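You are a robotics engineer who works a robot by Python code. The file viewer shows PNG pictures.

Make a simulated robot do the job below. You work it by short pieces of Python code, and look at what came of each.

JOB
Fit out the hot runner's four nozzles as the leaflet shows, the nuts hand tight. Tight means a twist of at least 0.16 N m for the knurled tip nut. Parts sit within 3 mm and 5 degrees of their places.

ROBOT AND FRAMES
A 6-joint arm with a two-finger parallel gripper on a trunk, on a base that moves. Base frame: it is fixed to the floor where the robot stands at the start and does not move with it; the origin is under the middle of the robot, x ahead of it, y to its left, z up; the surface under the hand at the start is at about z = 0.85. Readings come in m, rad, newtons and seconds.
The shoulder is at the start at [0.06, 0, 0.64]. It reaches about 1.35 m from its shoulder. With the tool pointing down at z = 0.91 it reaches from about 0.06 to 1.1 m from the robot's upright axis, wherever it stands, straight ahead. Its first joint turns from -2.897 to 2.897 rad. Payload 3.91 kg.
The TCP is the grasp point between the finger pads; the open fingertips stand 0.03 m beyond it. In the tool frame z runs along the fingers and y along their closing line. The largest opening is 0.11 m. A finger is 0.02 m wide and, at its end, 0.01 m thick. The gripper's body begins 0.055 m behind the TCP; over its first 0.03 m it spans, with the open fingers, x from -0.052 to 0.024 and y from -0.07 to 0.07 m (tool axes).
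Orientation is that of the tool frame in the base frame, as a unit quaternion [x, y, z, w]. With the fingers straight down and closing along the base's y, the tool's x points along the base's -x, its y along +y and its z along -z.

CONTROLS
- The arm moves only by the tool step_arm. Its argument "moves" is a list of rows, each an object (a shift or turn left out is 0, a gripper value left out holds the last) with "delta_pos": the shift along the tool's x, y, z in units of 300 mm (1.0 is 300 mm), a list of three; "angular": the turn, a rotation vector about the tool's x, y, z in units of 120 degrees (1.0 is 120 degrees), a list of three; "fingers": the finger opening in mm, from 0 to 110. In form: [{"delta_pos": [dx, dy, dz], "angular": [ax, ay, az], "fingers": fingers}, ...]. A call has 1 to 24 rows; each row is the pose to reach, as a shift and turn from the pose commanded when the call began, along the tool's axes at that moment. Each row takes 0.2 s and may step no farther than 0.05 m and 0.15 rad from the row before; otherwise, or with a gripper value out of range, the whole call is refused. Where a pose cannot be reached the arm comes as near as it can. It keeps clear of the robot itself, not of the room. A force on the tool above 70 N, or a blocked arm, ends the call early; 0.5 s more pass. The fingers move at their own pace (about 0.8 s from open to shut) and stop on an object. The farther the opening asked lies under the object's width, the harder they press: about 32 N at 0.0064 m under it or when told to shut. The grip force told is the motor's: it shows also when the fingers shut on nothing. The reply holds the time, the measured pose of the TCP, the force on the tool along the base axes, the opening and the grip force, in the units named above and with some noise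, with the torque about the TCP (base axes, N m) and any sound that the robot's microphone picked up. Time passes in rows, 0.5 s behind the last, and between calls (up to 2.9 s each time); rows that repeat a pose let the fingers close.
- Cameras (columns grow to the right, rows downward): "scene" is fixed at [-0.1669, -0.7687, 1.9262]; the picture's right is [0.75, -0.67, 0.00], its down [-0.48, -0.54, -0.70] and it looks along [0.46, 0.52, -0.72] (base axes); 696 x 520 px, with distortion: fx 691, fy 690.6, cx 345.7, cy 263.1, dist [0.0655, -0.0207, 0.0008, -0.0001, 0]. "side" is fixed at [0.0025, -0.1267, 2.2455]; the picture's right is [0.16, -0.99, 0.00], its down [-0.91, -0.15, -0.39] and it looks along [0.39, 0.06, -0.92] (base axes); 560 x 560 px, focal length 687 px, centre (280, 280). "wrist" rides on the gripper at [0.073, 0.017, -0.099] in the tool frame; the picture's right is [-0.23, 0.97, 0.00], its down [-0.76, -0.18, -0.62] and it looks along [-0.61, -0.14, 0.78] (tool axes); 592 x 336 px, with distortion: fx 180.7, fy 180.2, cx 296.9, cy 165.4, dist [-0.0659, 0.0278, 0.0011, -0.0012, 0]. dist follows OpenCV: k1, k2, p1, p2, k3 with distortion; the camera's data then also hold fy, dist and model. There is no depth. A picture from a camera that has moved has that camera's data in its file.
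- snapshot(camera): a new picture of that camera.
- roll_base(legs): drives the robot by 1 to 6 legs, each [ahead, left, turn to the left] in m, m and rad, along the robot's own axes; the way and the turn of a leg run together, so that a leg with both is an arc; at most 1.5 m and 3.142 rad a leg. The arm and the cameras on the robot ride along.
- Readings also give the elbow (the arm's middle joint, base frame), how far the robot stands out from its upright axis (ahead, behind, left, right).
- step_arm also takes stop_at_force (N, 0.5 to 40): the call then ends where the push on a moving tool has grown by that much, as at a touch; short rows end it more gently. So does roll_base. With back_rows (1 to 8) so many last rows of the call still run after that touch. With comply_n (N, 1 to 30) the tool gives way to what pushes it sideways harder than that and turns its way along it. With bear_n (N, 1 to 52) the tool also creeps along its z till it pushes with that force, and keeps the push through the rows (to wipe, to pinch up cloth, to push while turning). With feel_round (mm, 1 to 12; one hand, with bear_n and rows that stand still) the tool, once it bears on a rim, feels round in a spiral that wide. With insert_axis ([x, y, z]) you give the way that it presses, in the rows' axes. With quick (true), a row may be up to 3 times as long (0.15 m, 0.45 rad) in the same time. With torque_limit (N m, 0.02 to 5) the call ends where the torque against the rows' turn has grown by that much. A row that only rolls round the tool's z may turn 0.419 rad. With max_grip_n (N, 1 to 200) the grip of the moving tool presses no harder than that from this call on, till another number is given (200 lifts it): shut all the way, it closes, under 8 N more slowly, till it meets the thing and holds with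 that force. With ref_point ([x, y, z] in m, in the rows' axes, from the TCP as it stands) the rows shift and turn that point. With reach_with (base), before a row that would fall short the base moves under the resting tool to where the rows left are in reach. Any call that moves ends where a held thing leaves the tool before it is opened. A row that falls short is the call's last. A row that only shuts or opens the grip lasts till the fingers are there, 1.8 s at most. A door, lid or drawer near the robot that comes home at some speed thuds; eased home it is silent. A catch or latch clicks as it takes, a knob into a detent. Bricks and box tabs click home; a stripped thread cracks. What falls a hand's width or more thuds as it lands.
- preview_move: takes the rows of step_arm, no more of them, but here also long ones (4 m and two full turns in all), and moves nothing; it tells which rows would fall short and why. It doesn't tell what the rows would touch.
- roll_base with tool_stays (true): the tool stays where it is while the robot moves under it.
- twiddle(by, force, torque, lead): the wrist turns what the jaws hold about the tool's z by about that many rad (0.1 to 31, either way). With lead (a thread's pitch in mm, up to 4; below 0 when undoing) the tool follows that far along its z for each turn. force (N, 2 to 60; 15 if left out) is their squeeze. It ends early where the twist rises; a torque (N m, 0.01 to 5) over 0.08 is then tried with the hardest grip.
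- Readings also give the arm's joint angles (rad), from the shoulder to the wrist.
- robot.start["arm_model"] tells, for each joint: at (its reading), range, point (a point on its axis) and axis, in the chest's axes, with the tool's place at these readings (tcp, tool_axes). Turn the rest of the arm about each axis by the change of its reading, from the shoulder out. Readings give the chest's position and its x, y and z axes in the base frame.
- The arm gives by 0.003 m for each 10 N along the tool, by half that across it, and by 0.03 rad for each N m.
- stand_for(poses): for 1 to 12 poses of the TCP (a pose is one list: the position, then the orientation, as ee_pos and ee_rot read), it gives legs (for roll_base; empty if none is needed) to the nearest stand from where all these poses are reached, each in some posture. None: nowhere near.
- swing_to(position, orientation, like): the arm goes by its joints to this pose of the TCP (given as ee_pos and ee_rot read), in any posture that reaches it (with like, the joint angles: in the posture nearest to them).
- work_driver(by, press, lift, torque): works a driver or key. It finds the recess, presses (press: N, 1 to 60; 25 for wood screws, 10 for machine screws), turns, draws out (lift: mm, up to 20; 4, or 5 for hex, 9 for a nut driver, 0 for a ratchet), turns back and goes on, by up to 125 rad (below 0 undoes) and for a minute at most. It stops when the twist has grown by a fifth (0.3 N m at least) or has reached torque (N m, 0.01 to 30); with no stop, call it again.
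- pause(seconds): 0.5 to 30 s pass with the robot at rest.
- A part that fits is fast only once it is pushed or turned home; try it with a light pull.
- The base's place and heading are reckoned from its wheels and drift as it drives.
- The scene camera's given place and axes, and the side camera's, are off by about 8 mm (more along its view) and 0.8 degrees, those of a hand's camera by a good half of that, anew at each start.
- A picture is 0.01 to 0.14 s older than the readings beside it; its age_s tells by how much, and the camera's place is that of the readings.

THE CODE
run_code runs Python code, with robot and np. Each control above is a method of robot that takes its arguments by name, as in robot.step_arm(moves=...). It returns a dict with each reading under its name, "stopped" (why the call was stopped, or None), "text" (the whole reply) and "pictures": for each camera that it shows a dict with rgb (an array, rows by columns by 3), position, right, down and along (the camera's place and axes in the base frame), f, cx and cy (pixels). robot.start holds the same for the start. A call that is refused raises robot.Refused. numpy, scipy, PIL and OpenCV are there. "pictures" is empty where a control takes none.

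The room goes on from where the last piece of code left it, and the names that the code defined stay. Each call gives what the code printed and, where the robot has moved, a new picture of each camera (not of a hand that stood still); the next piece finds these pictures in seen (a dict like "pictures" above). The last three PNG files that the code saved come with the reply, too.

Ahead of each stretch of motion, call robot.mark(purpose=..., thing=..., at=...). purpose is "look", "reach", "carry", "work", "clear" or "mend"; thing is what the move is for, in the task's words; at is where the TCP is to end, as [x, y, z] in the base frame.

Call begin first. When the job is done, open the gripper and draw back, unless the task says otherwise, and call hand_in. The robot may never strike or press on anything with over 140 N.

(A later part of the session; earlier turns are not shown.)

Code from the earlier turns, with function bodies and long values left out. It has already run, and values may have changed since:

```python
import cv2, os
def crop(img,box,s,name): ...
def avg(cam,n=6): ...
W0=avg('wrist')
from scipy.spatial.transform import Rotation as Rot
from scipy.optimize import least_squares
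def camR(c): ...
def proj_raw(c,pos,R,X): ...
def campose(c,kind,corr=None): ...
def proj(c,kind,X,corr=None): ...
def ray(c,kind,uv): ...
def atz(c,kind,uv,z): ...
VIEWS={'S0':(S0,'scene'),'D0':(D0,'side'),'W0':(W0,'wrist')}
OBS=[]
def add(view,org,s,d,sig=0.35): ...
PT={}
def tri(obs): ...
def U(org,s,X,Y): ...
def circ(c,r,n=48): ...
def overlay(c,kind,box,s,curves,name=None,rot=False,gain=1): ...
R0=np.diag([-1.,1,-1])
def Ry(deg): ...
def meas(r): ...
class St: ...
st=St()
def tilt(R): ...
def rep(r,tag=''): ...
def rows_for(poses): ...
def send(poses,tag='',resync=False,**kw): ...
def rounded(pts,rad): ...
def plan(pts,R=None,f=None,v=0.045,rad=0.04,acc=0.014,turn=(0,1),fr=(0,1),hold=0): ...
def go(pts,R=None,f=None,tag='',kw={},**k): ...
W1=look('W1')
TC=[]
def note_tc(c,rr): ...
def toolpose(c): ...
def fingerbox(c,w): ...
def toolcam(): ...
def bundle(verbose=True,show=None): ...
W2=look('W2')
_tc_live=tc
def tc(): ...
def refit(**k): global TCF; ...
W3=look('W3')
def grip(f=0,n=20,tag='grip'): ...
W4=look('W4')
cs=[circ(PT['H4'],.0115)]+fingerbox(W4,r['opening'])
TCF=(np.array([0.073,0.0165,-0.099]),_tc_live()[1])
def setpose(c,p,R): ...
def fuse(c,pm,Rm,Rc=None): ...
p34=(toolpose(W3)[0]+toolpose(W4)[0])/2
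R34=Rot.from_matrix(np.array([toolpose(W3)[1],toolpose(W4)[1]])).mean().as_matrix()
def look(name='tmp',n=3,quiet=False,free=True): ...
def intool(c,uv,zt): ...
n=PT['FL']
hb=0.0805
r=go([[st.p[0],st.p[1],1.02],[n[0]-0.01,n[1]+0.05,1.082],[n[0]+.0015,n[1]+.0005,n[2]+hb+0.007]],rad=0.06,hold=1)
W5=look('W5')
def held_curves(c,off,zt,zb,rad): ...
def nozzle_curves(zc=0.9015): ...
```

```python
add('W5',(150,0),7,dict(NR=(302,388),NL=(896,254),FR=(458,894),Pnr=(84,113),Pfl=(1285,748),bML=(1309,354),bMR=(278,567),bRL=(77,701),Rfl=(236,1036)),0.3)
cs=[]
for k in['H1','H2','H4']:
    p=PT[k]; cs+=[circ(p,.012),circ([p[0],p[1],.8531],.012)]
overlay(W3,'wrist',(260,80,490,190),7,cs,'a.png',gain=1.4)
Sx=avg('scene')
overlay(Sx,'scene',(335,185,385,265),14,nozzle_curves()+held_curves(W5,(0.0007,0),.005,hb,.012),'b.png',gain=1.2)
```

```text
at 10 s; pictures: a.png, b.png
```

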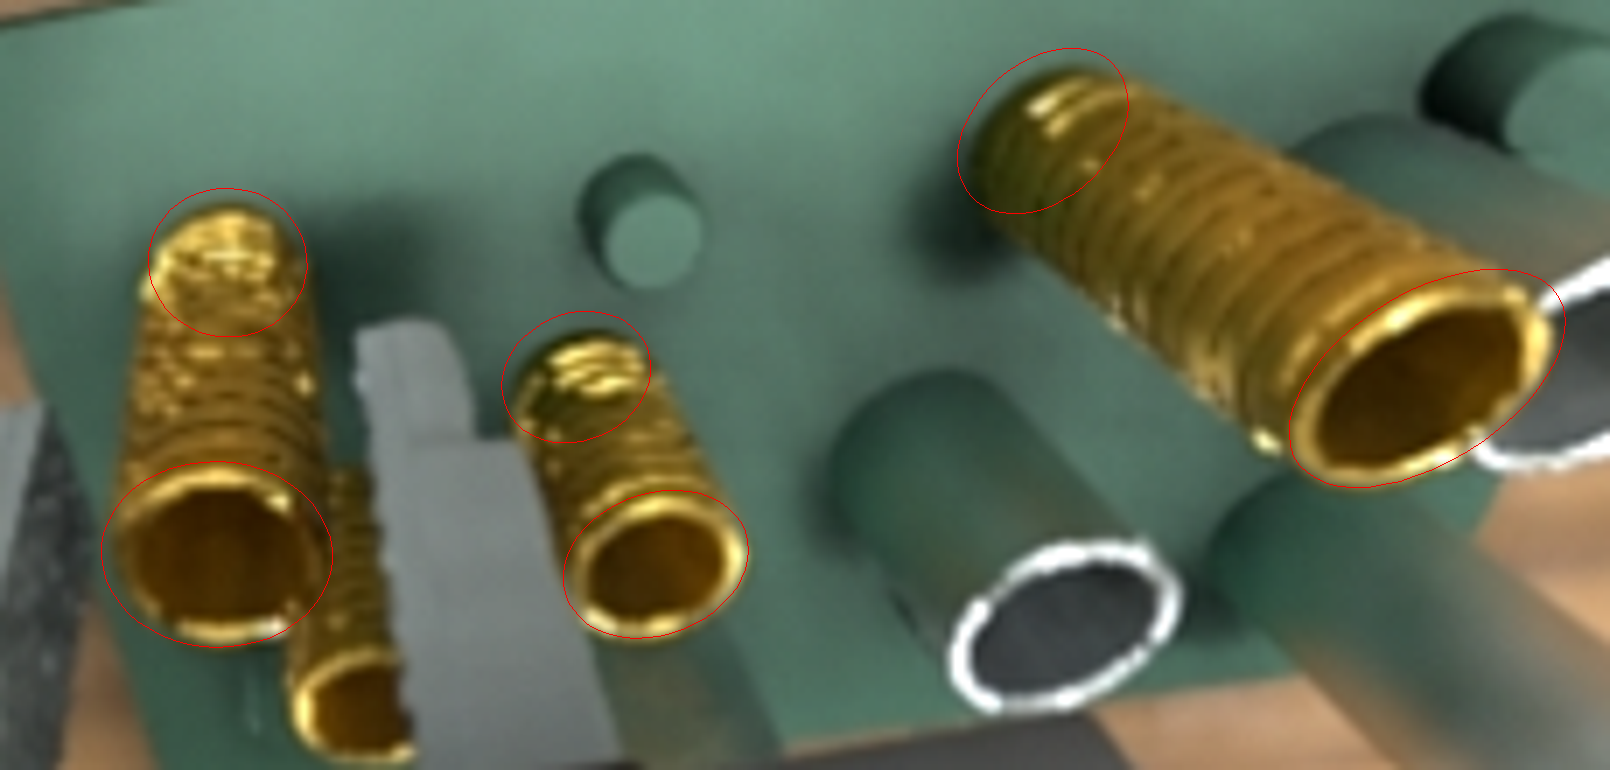

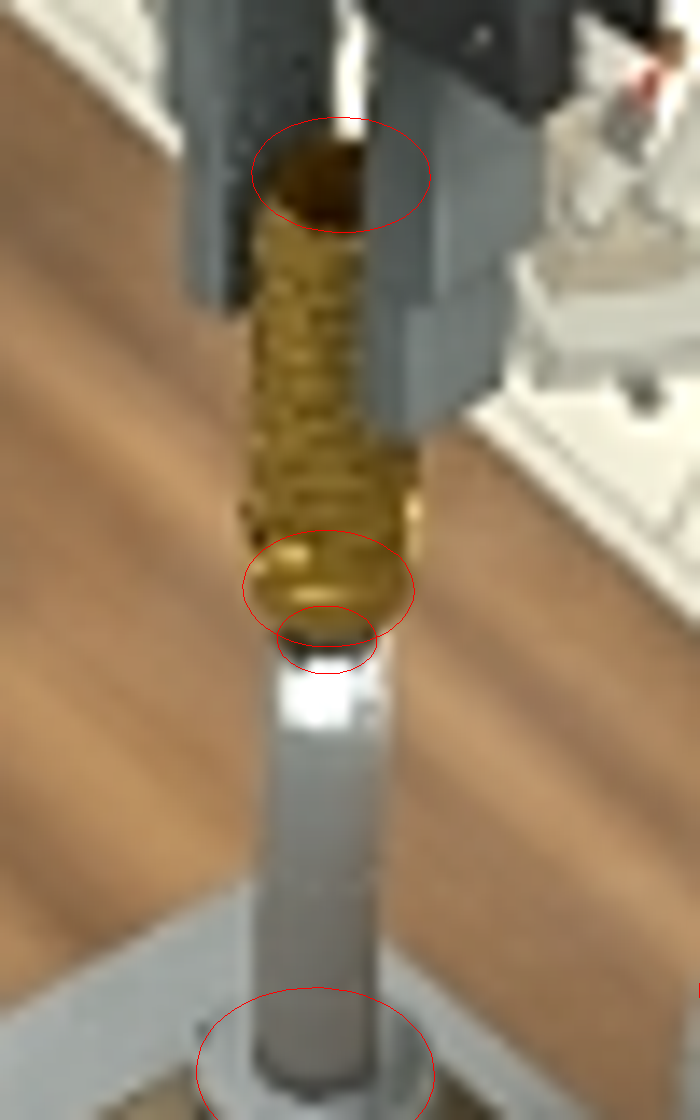

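```python
def viewpose(name):
    # tool pose of a wrist view, refined on the landmarks seen in it
    c=VIEWS[name][0]; L=[o for o in OBS if o[0]==name]
    X=np.array([PT[o[1]] for o in L]); uv=np.array([o[2] for o in L]); sg=np.array([o[3] for o in L])
    p,R=toolpose(c); cc=dict(c)
    def f(x):
        setpose(cc,p+x[:3],Rot.from_rotvec(x[3:]).as_matrix()@R)
        return np.r_[((proj(cc,'wrist',X)-uv)/sg[:,None]).ravel(),x[:3]/.0005,x[3:]/.0012]
    x=least_squares(f,np.zeros(6),x_scale=.001,loss='soft_l1').x
    return p+x[:3],Rot.from_rotvec(x[3:]).as_matrix()@R
bundle(show=['FL','FR','NL','NR'])
p,R=viewpose('W5'); print(p,tilt(R))
b=p+R@np.array([0.0004,0,hb]); d=PT['FL']-b; print('offset to nozzle',d*1000)
x,y=st.p[:2]+d[:2]; z0=st.p[2]
zs=np.r_[z0-0.003,z0-0.008,np.arange(z0-0.013,0.9795,-0.005),0.978]
r=send([(np.array([x,y,z]),R0,None) for z in zs],'slide',stop_at_force=6)
W6=look('W6',free=False)
overlay(W6,'wrist',(150,0,400,220),6,nozzle_curves(),'a.png')
```

```text
scene [0.0049 0.0029 0.0128 0.004  0.0117 0.0014]
side [-0.0044 -0.0068 -0.0005 -0.0034  0.0025  0.0032]
wrist [ 0.0049 -0.0016 -0.0035  0.0032  0.0006  0.0056]
fing [[-0.3, -0.5], [0.4, -0.6], [0.8, 0.8], [-0.1, -1.2], [-0.5, 1.0], [-0.5, 0.1], [0.5, 0.7]]
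S0 rms 0.22 [] 
D0 rms 0.21 [] 
W0 rms 0.33 [('N3', [-1.1, 1.1])] [-0.1649  0.2981 -0.0377 -0.7786 -0.9849 -0.5367]
W1 rms 0.31 [('N1', [0.3, 1.8])] [ 0.4733 -0.0815  0.0913  0.0089  1.1315  0.6034]
D1 rms 0.37 [] 
W2 rms 0.31 [] [-0.1188 -0.2528 -0.1176  0.3266 -0.4784 -0.0388]
W3 rms 0.25 [] [-0.0736  0.1774 -0.0744  0.1043 -1.1445 -0.1072]
W5 rms 0.19 [] [-0.0368 -0.1434  0.118   0.462   1.6525  0.4018]
FL [ 0.5357 -0.0488  0.988 ] [0.6 0.5 1. ]
FR [ 0.5307 -0.1384  0.988 ] [0.7 0.6 1. ]
NL [ 0.4643 -0.0445  0.964 ] [0.6 0.4 0.9]
NR [ 0.4587 -0.1348  0.9637] [0.6 0.6 0.9]
[ 0.5371 -0.0484  1.0771] (array([-0.05,  0.33]), np.float64(0.04))
offset to nozzle [-0.8935 -0.8882 -8.5684]
slide t=14.5 pos [ 0.535  -0.0481  0.984 ] err [-1.3  1.1  6. ] tilt/yaw [0.   0.34] -0.11 F [0.0, 3.0, 0.8] T [-0.01, 0.03, 0.01] open 0.0242 gf 18.8 stop stopped in row 20: the force on the tool changed by as much as was asked; the commanded pose now lies on the row's line, as far along as the tool got
    ["joints allow a turn about the tool's z of: [2.967, -2.793]", "stopped in row 20: the force on the tool changed by as much as was asked; the commanded pose now lies on the row's line, as far along as the tool got"]
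W6 tool [ 0.5356 -0.0484  0.9831] cmd err [ 0.6 -0.3 -0.9] [0.02 0.21] -0.05
at 14 s; pictures: scene, wrist, side, a.png
```

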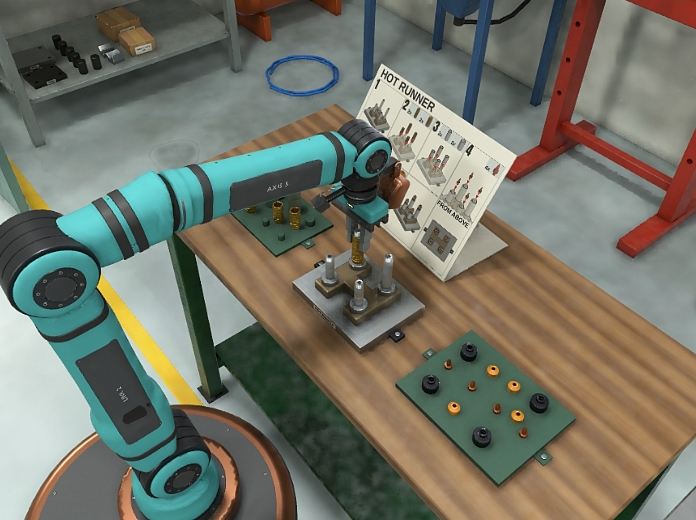

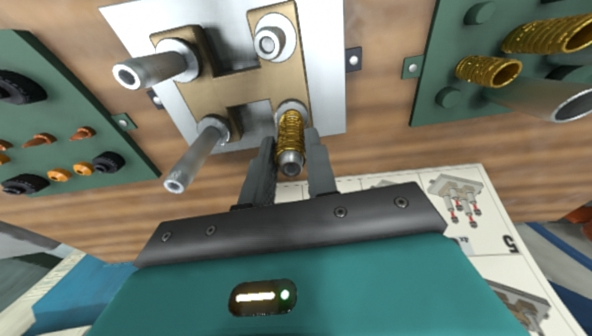

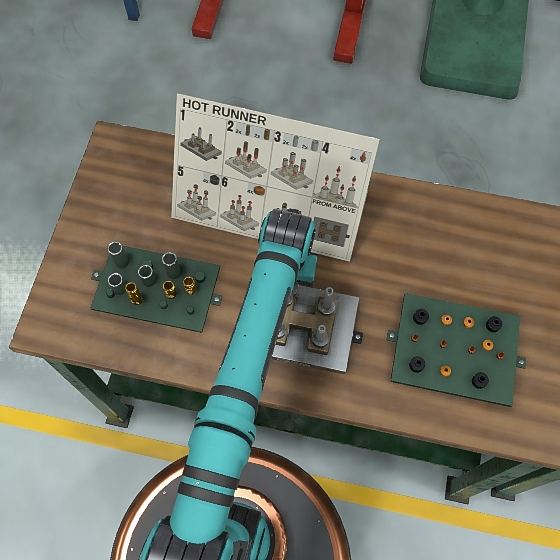

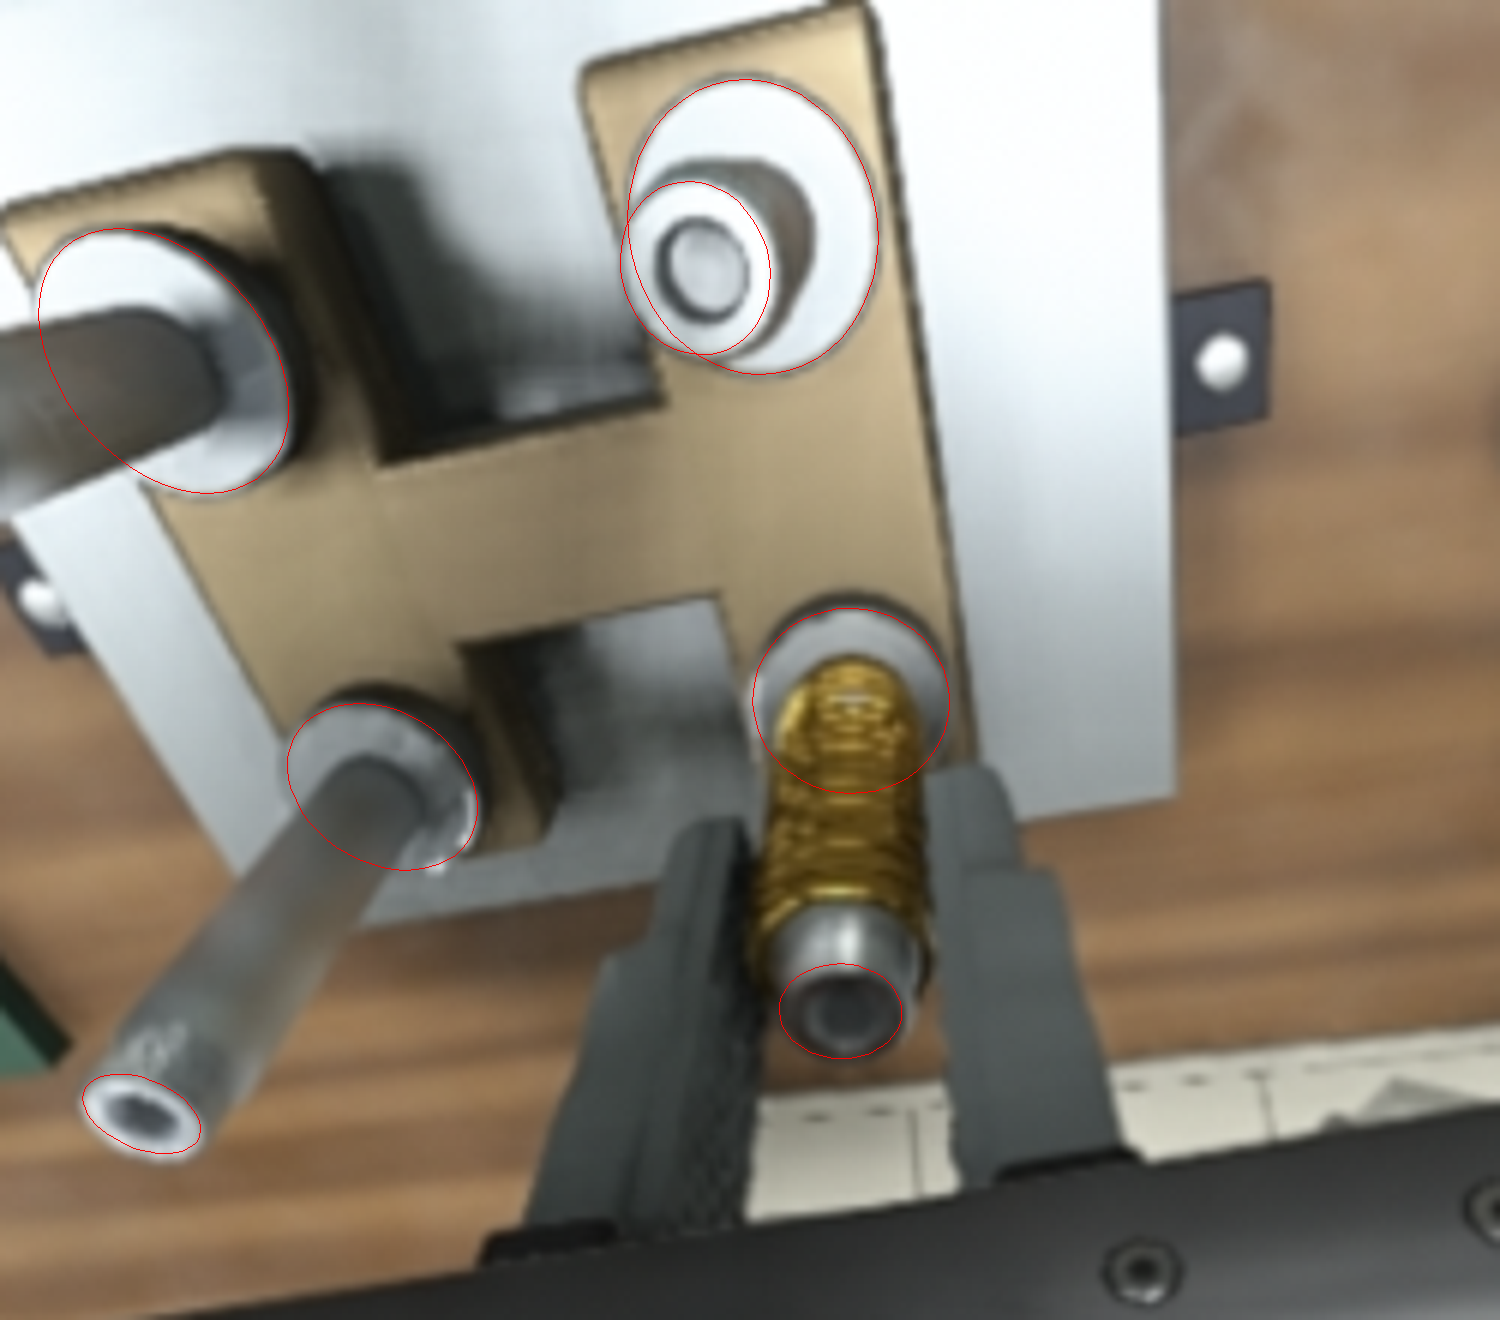

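```python
add('W6',(150,0),6,dict(NL=(702,270),FR=(144,1115),FL=(841,1009),bML=(1221,362),Pfl=(1176,795)),0.35)
st.p=np.array([x,y,0.983]); st.R=R0
def send(poses,tag='',**kw):
    r=robot.step_arm(moves=rows_for(poses),**kw)
    st.p,st.R=np.array(poses[-1][0],float),poses[-1][1]
    fs=[q[2] for q in poses if q[2] is not None]
    if fs: st.f=fs[-1]
    st.last=r; rep(r,tag)
    if r['stopped']: st.p[2]=r['ee_pos'][2]   # vertical strokes only
    return r
def rep(r,tag=''):
    p,R=meas(r)
    print(tag,'t=%.1f'%r['time_s'],'pos',p,'err',((p-st.p)*1000).round(1),'tilt',*tilt(R),'F',r['contact_force'],'T',r['torque'],'open',r['opening'],'gf',r['grasp_force'])
    ex=[l for l in r['text'].split('\n') if not l.startswith(('time_s','ee_','contact_f','torque:','opening','grasp_f','joint a','elbow','robot x','stands out','chest','joints allow'))]
    if ex: print('   ',ex)
def release(f,thing,up):
    robot.mark(purpose='clear',thing=thing,at=[st.p[0],st.p[1],up])
    return send([(st.p,st.R,f)],'open')
release(37,'long heater coil',1.04)
h=PT['H1']; g=np.array([h[0],h[1],0.9335]); EL=np.array([-.0013,.0004,.0005])
robot.mark(purpose='reach',thing='second long heater coil',at=g.tolist())
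q=g-EL
r=go([[st.p[0],st.p[1],1.06],[q[0],q[1],1.02],q],rad=0.035)
W7=look('W7')
overlay(W7,'wrist',(200,60,400,220),7,[circ(PT[k],.0112) for k in['H1','H2','H3']]+[circ(PT[k],.015) for k in['S1','S2','S3']],'a.png',gain=1.3)
```

```text
open t=15.0 pos [ 0.5357 -0.0482  0.9832] err [-0.6  1.   0.2] tilt [-0.11  0.34] -0.11 F [0.3, 0.2, -0.5] T [-0.03, 0.03, 0.01] open 0.0373 gf 0.2
    ['mean force: [0.08, 1.51, -0.05]']
 t=18.3 pos [0.5004 0.2695 0.9314] err [ 1.3  0.7 -1.6] tilt [-0.11  0.23] -0.11 F [-0.5, -0.2, -0.1] T [0.01, -0.03, 0.02] open 0.0373 gf 0.0
W7 tool [0.4996 0.2688 0.9317] cmd err [ 0.5 -0.  -1.3] [-0.06  0.11] -0.05
at 18 s; pictures: scene, wrist, side, a.png
```

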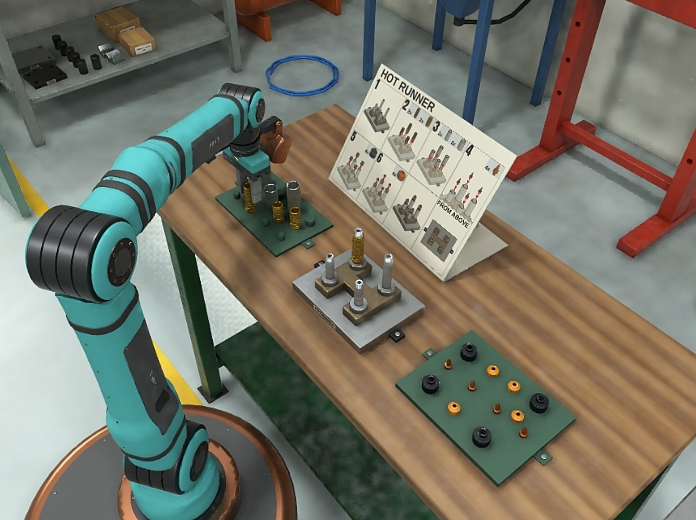

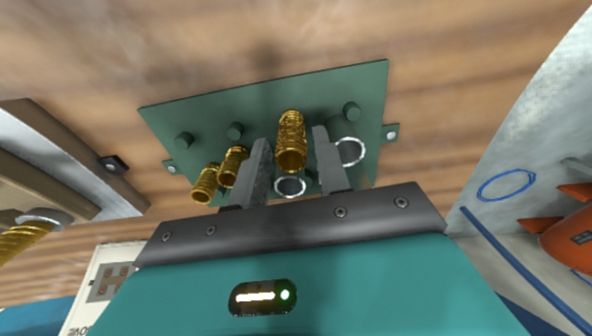

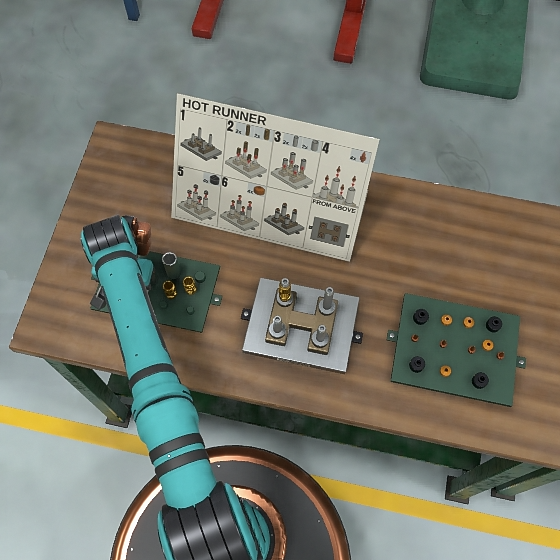

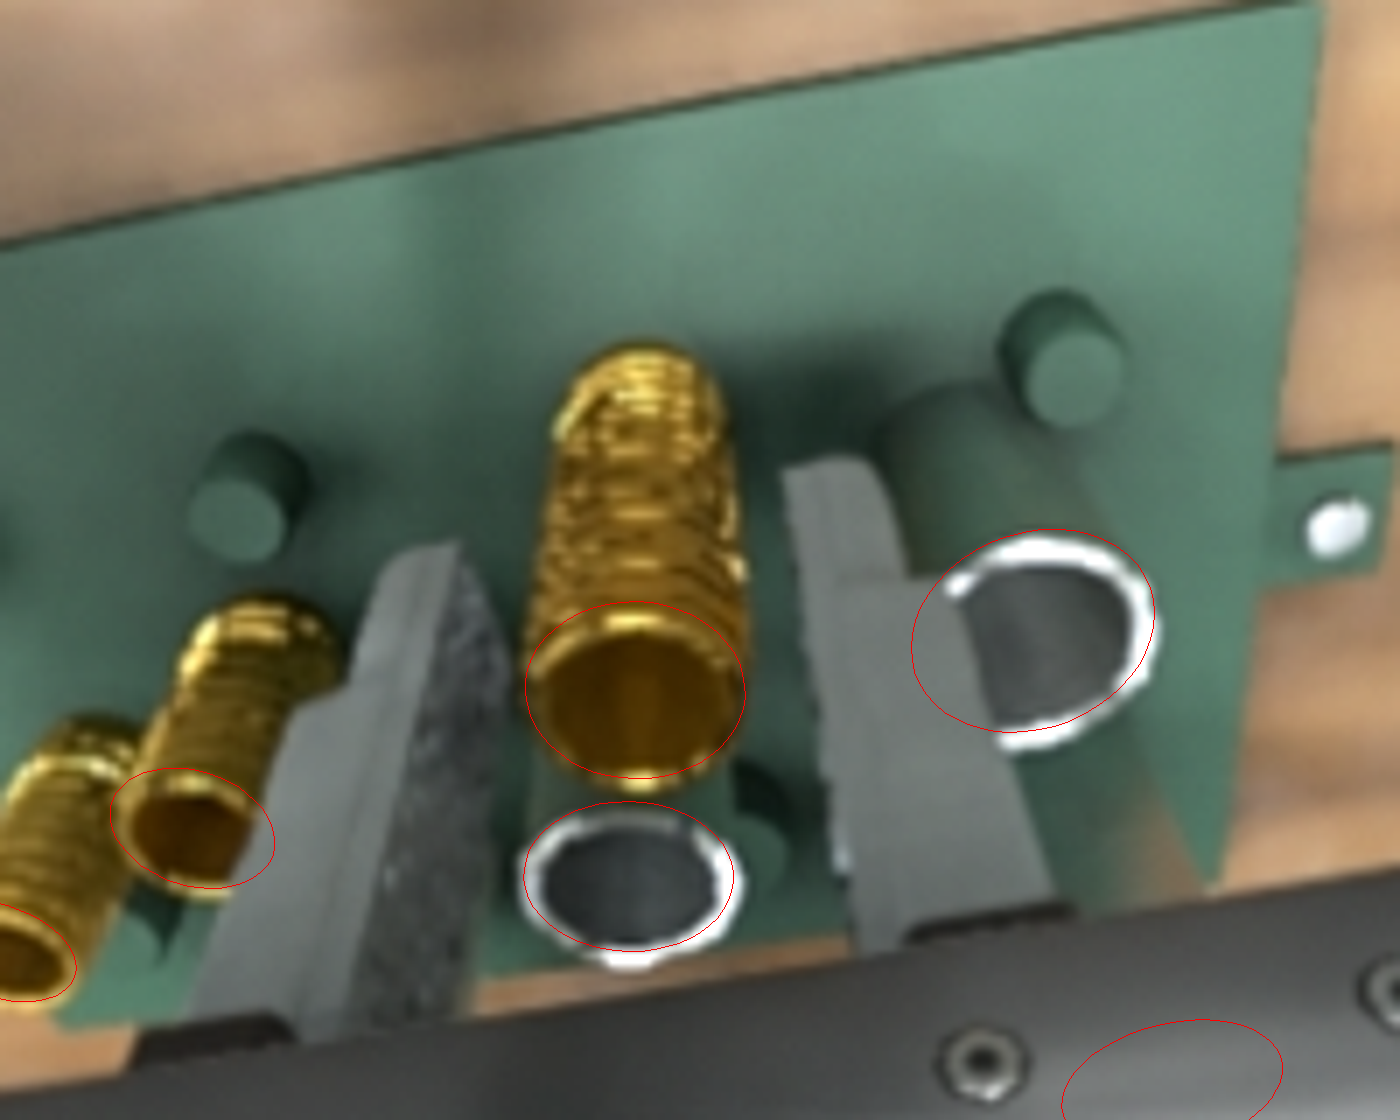

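```python
add('W7',(200,60),7,dict(H1=(636,702),S3=(632,887),H2=(191,833),Lnl=(1323,2),Lfl=(1213,893),Lfr=(54,1026),bLL=(1338,527)),0.35)
add('W2',(220,0),5,dict(bLL=(1226,526)),0.5); add('D0',(80,230),8,dict(bLL=(129,358)))
r=grip(0,20)
W8=look('W8'); print(viewpose('W7')[0])
n=PT['FR']; hb=0.0792
robot.mark(purpose='carry',thing='second long heater coil',at=[n[0],n[1],0.982])
r=go([[st.p[0],st.p[1],1.03],[0.51,0.05,1.09],[n[0],n[1]+0.04,1.088],[n[0]+.0005,n[1],n[2]+hb+0.007]],rad=0.06,hold=1)
W9=look('W9')
overlay(W9,'wrist',(220,0,440,180),7,nozzle_curves()+held_curves(W9,(0.0,0),.0037,hb-0.002,.0108),'a.png',gain=1.2)
```

```text
grip t=19.6 pos [0.5006 0.2697 0.9312] err [ 1.5  0.9 -1.8] tilt [-0.23  0.23] -0.0 F [-1.0, -0.4, 0.4] T [0.0, 0.05, -0.04] open 0.0245 gf 18.9
    ['mean force: [-0.12, -0.24, 0.21]']
W8 tool [0.5001 0.2697 0.9308] cmd err [ 1.   0.9 -2.2] [-0.16  0.1 ] 0.03
Traceback (most recent call last):
  File "code19", line 5, in <module>
    W8=look('W8'); print(viewpose('W7')[0])
                         ~~~~~~~~^^^^^^
  File "code17", line 5, in viewpose
    X=np.array([PT[o[1]] for o in L]); uv=np.array([o[2] for o in L]); sg=np.array([o[3] for o in L])
                ~~^^^^^^
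KeyError: 'bLL'
at 20 s; pictures: scene, wrist, side
```

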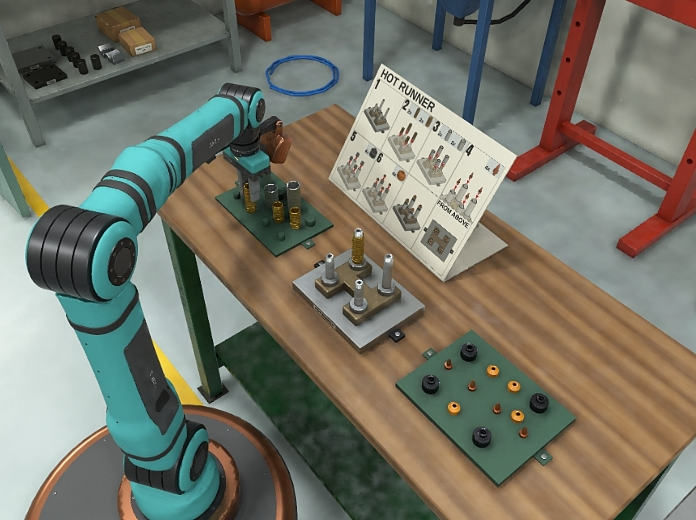

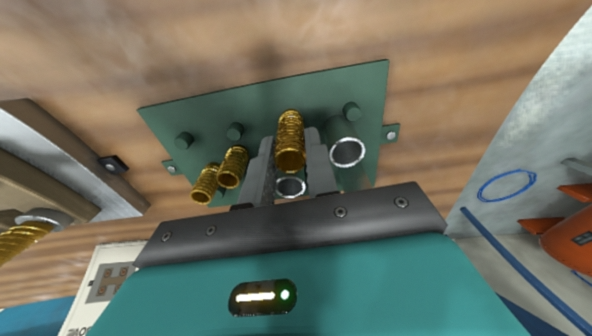

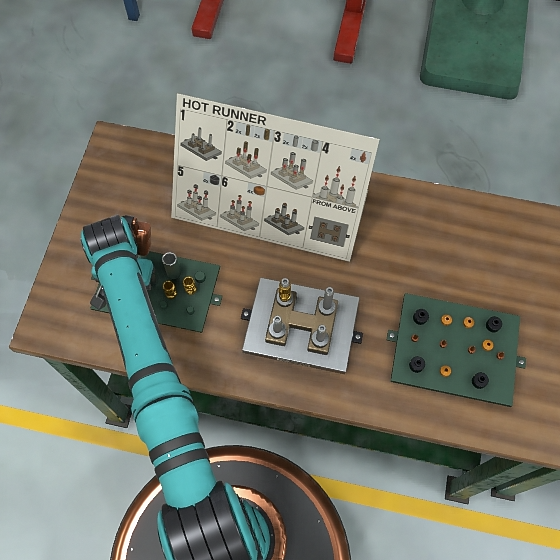

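```python
setpose(W7,(toolpose(W7)[0]+toolpose(W8)[0])/2,Rot.from_matrix(np.array([toolpose(W7)[1],toolpose(W8)[1]])).mean().as_matrix())
bundle(show=['FL','FR','NL','NR','H1','H2','H3','H4','S1','S2','S3','S4','Lnr','Rnl','Pnl'])
p,R=viewpose('W7'); print(p,tilt(R), R.T@(PT['H1']-p))
overlay(W8,'wrist',(240,90,400,220),8,held_curves(W8,(0.0,0),p[2]-PT['H1'][2],p[2]-0.855,.0108),'a.png',gain=1.3)
```

```text
scene [0.0044 0.0024 0.0134 0.0037 0.012  0.0028]
side [-0.0051 -0.0073  0.     -0.0039  0.003   0.0046]
wrist [ 0.005  -0.0014 -0.0035  0.0041  0.0002  0.0063]
fing [[-0.3, -0.6], [0.4, -0.6], [0.8, 0.8], [-0.1, -1.3], [-0.4, 0.9], [-0.5, 0.2], [0.5, 0.7]]
S0 rms 0.23 [] 
D0 rms 0.20 [] 
W0 rms 0.34 [('N3', [-1.1, 1.0])] [-0.1807  0.2433  0.0162 -0.7992 -1.2702 -0.3304]
W1 rms 0.33 [('N1', [0.3, 1.9])] [ 0.5724 -0.0636  0.1753 -0.2183  0.644   1.1113]
D1 rms 0.36 [] 
W2 rms 0.33 [] [-0.0442 -0.1218 -0.1492  0.0995 -0.4352  0.1864]
W3 rms 0.26 [] [-0.0553  0.2858 -0.1443  0.0372 -1.0291 -0.0011]
W5 rms 0.17 [] [ 0.0351 -0.1609  0.1031  0.4393  1.5342  0.618 ]
W6 rms 0.14 [] [-0.1822  0.0399 -0.0744  0.204  -0.0732 -0.1821]
W7 rms 0.31 [] [-0.0208 -0.2133  0.0527  0.382   0.5699 -1.0013]
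FL [ 0.5355 -0.0488  0.9879] [0.6 0.4 0.9]
FR [ 0.5306 -0.1384  0.988 ] [0.6 0.5 0.9]
NL [ 0.4642 -0.0442  0.9641] [0.5 0.4 0.8]
NR [ 0.4585 -0.1346  0.9638] [0.6 0.5 0.9]
H1 [0.4984 0.2696 0.9282] [0.6 0.4 0.8]
H2 [0.5232 0.1992 0.9037] [0.6 0.4 0.9]
H3 [0.539  0.1586 0.9039] [0.6 0.4 0.9]
H4 [0.4911 0.1492 0.9284] [0.6 0.4 0.9]
S1 [0.5809 0.3236 0.9284] [0.9 0.8 1. ]
S2 [0.5192 0.3144 0.9027] [0.7 0.7 1. ]
S3 [0.5481 0.2552 0.9026] [0.7 0.4 0.9]
S4 [0.5739 0.2044 0.9284] [0.7 0.7 1.1]
Lnr [0.4497 0.1176 0.8539] [0.6 0.4 0.9]
Rnl [ 0.4049 -0.2925  0.8565] [0.9 0.8 1.1]
Pnl [0.4194 0.0221 0.8669] [0.6 0.5 0.9]
[0.4997 0.2693 0.9311] (array([-0.11,  0.1 ]), np.float64(0.08)) [0.0014 0.0003 0.0028]
at 20 s; pictures: a.png
```

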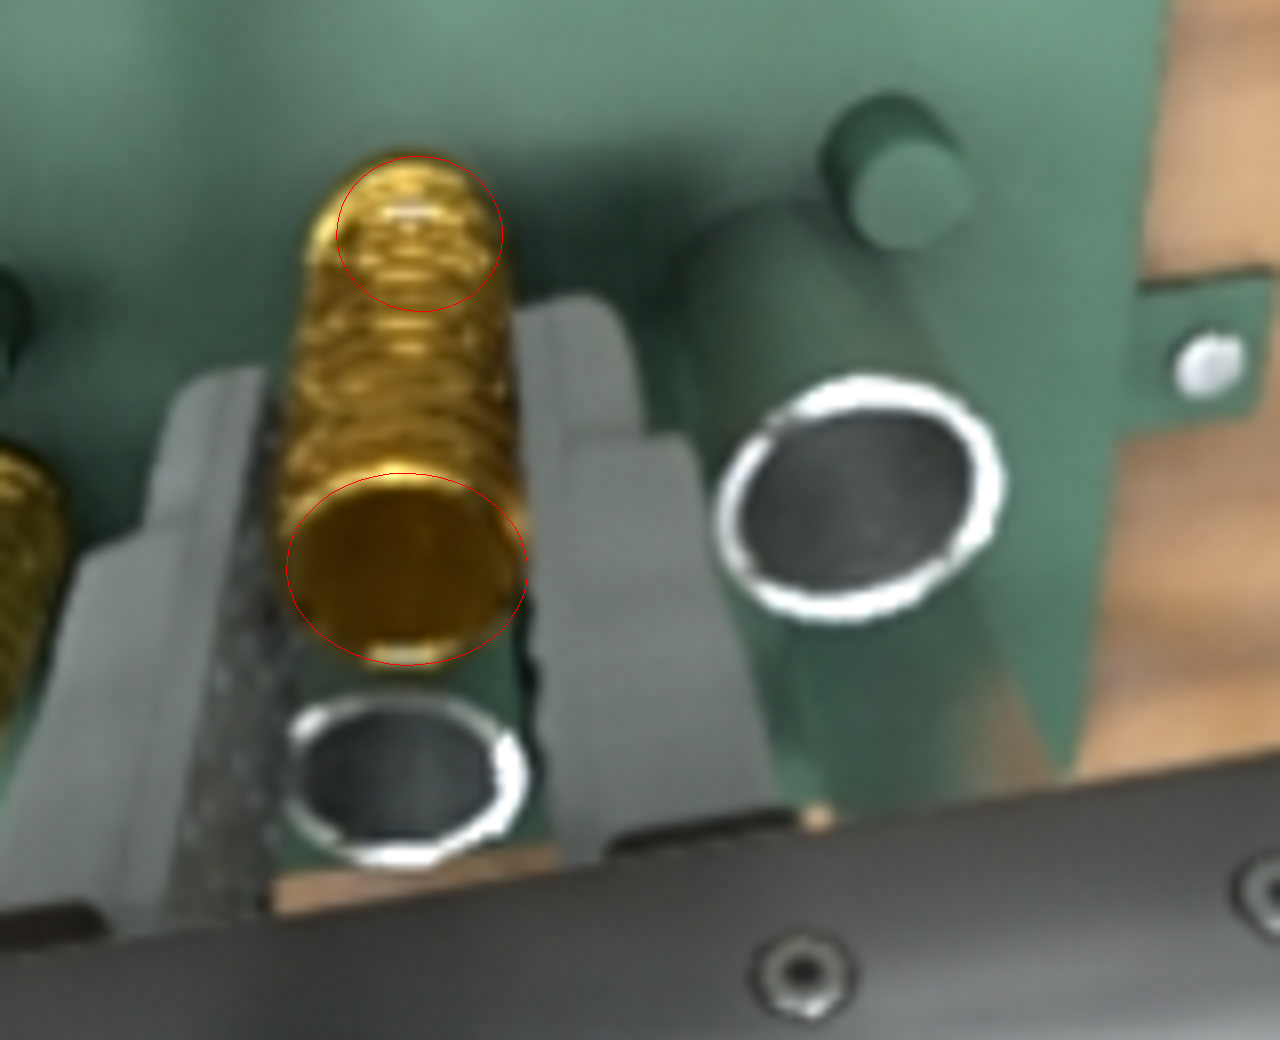

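```python
n=PT['FR']; hb=0.078
robot.mark(purpose='carry',thing='second long heater coil',at=[n[0],n[1],0.98])
r=go([[st.p[0],st.p[1],1.03],[0.51,0.05,1.09],[n[0],n[1]+0.04,1.088],[n[0]+.0008,n[1],n[2]+hb+0.008]],rad=0.06,hold=1)
W9=look('W9')
overlay(W9,'wrist',(220,0,440,180),7,nozzle_curves()+held_curves(W9,(0.001,0),.0028,hb-0.002,.0108),'a.png',gain=1.2)
```

```text
t=23.0 pos [ 0.5279 -0.1397  1.0718] err [-3.5 -1.3 -2.2] tilt [-0.11  0.23] -0.0 F [0.3, 0.0, -2.6] T [0.01, -0.01, 0.04] open 0.0245 gf 19.2
W9 tool [ 0.5276 -0.1396  1.0718] cmd err [-3.7 -1.3 -2.2] [-0.07  0.13] 0.01
at 23 s; pictures: scene, wrist, side, a.png
```

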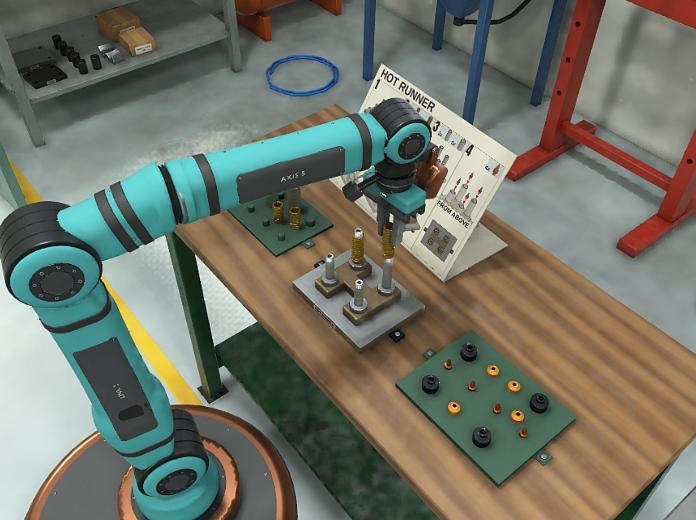

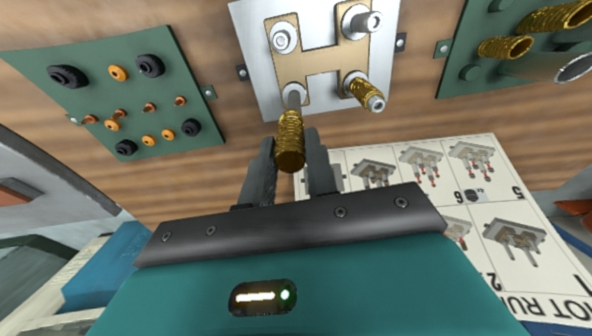

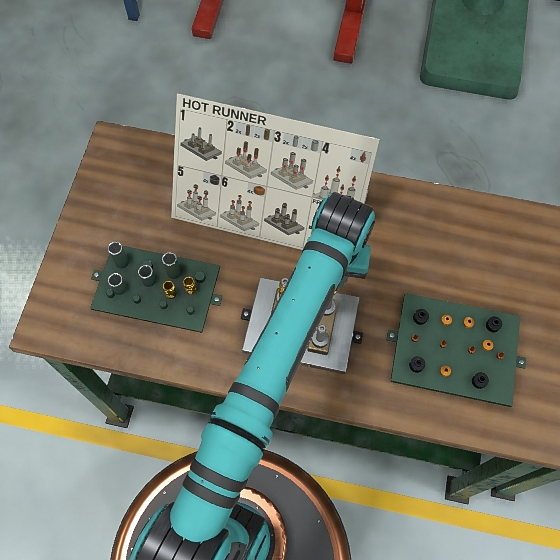

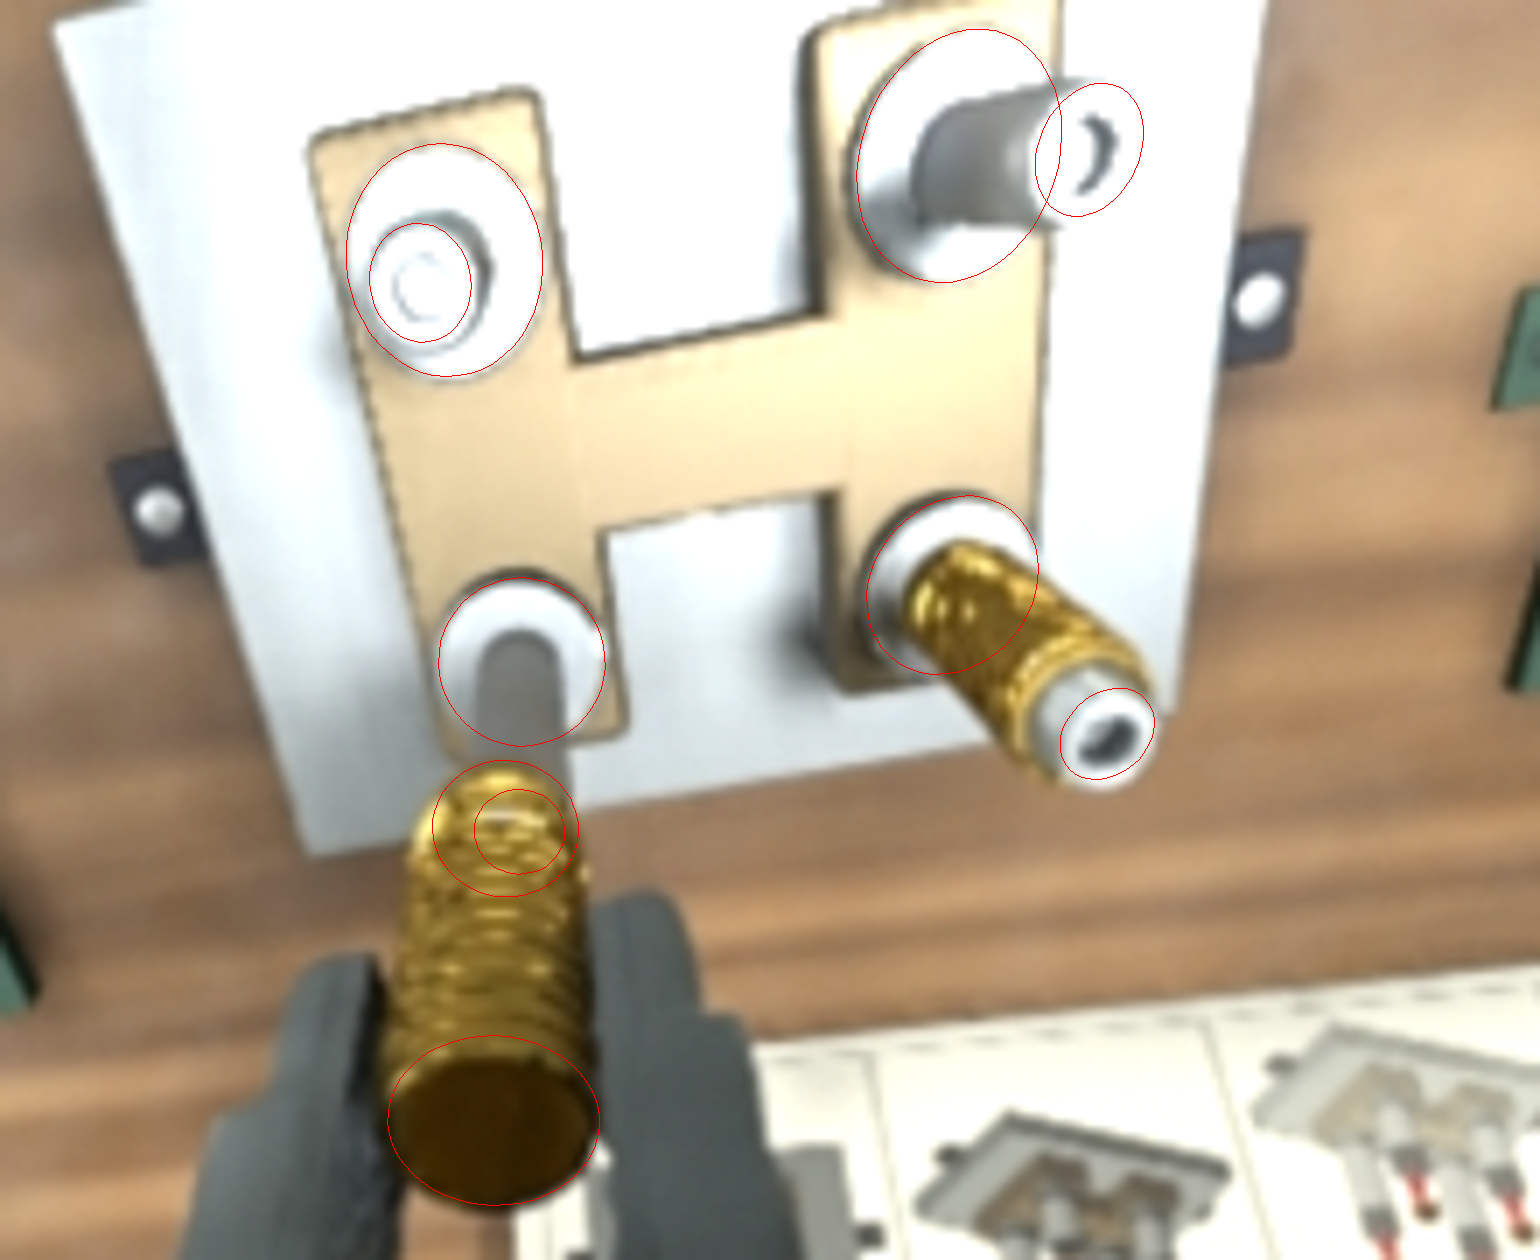

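```python
print(r['text'])
c=avg('wrist'); print(toolpose(c)[0], toolpose(seen['wrist'])[0])
def shift(a,b,box):
    A=cv2.cvtColor(a['rgb'],cv2.COLOR_RGB2GRAY)[box[1]:box[3],box[0]:box[2]].astype(np.float32); B=cv2.cvtColor(b['rgb'],cv2.COLOR_RGB2GRAY)[box[1]:box[3],box[0]:box[2]].astype(np.float32)
    M=np.eye(2,3,dtype=np.float32); cv2.findTransformECC(A,B,M,cv2.MOTION_TRANSLATION); return M[:,2]
print(shift(W9,c,(225,0,420,100)))
```

```text
time_s: 23.0
ee_pos: [0.5279, -0.1397, 1.0718]
ee_rot: [0.0, 1.0, 0.002, -0.001]
contact_force: [0.3, 0.0, -2.6]
torque: [0.01, -0.01, 0.04]
opening: 0.0245
grasp_force: 19.2
joint angles: [0.291, -0.182, 0.0, 1.751, 0.003, 1.573, -0.291]
elbow: [-0.0002, 0.0192, 1.2331]
joints allow a turn about the tool's z of: [3.142, -2.618]
robot x, y, heading: [-0.0016, -0.0027, 0.0]
stands out: [0.639, 0.305, 0.305, 0.305]
chest position: [0.0617, -0.0004, 0.6389]
chest axes: [[1.0, 0.0, -0.0021], [0.0, 1.0, 0.0004], [0.0021, -0.0004, 1.0]]
[ 0.5273 -0.1395  1.0717] [ 0.5273 -0.1395  1.0717]
[-0.0055 -0.0052]
at 23 s; pictures: none, as the robot has not moved
```

```python
add('W9',(220,0),7,dict(NR=(422,287),NL=(1087,153),FL=(1107,739),Pnr=(52,24),Pfr=(310,857),bML=(1259,298),bMR=(158,510)),0.3)
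p,R=viewpose('W9'); print(p,tilt(R))
off=np.array([0.0006,-0.0003,hb])
b=p+R@off; d=PT['FR']-b; print('offset to nozzle',d*1000)
r=go([st.p+np.array([d[0],d[1],-0.002])])
W10=look('W10')
overlay(W10,'wrist',(220,0,440,180),7,nozzle_curves()+held_curves(W10,(0.001,0),.0028,hb-0.002,.0108),'a.png',gain=1.0)
print(PT['FR']-(st.tp+st.tR@off))
```

```text
[ 0.5274 -0.1397  1.0718] (array([-0.07,  0.12]), np.float64(-0.0))
offset to nozzle [ 3.9131  1.4393 -5.8311]
 t=23.7 pos [ 0.5327 -0.1393  1.0707] err [-2.6 -2.4 -1.3] tilt [-0.11  0.23] -0.0 F [0.2, 0.4, -1.3] T [-0.03, 0.01, 0.0] open 0.0245 gf 19.4
W10 tool [ 0.5324 -0.1384  1.0694] cmd err [-2.9 -1.5 -2.6] [-0.1   0.05] 0.03
[-0.0011  0.0003 -0.0034]
at 24 s; pictures: scene, wrist, side, a.png
```

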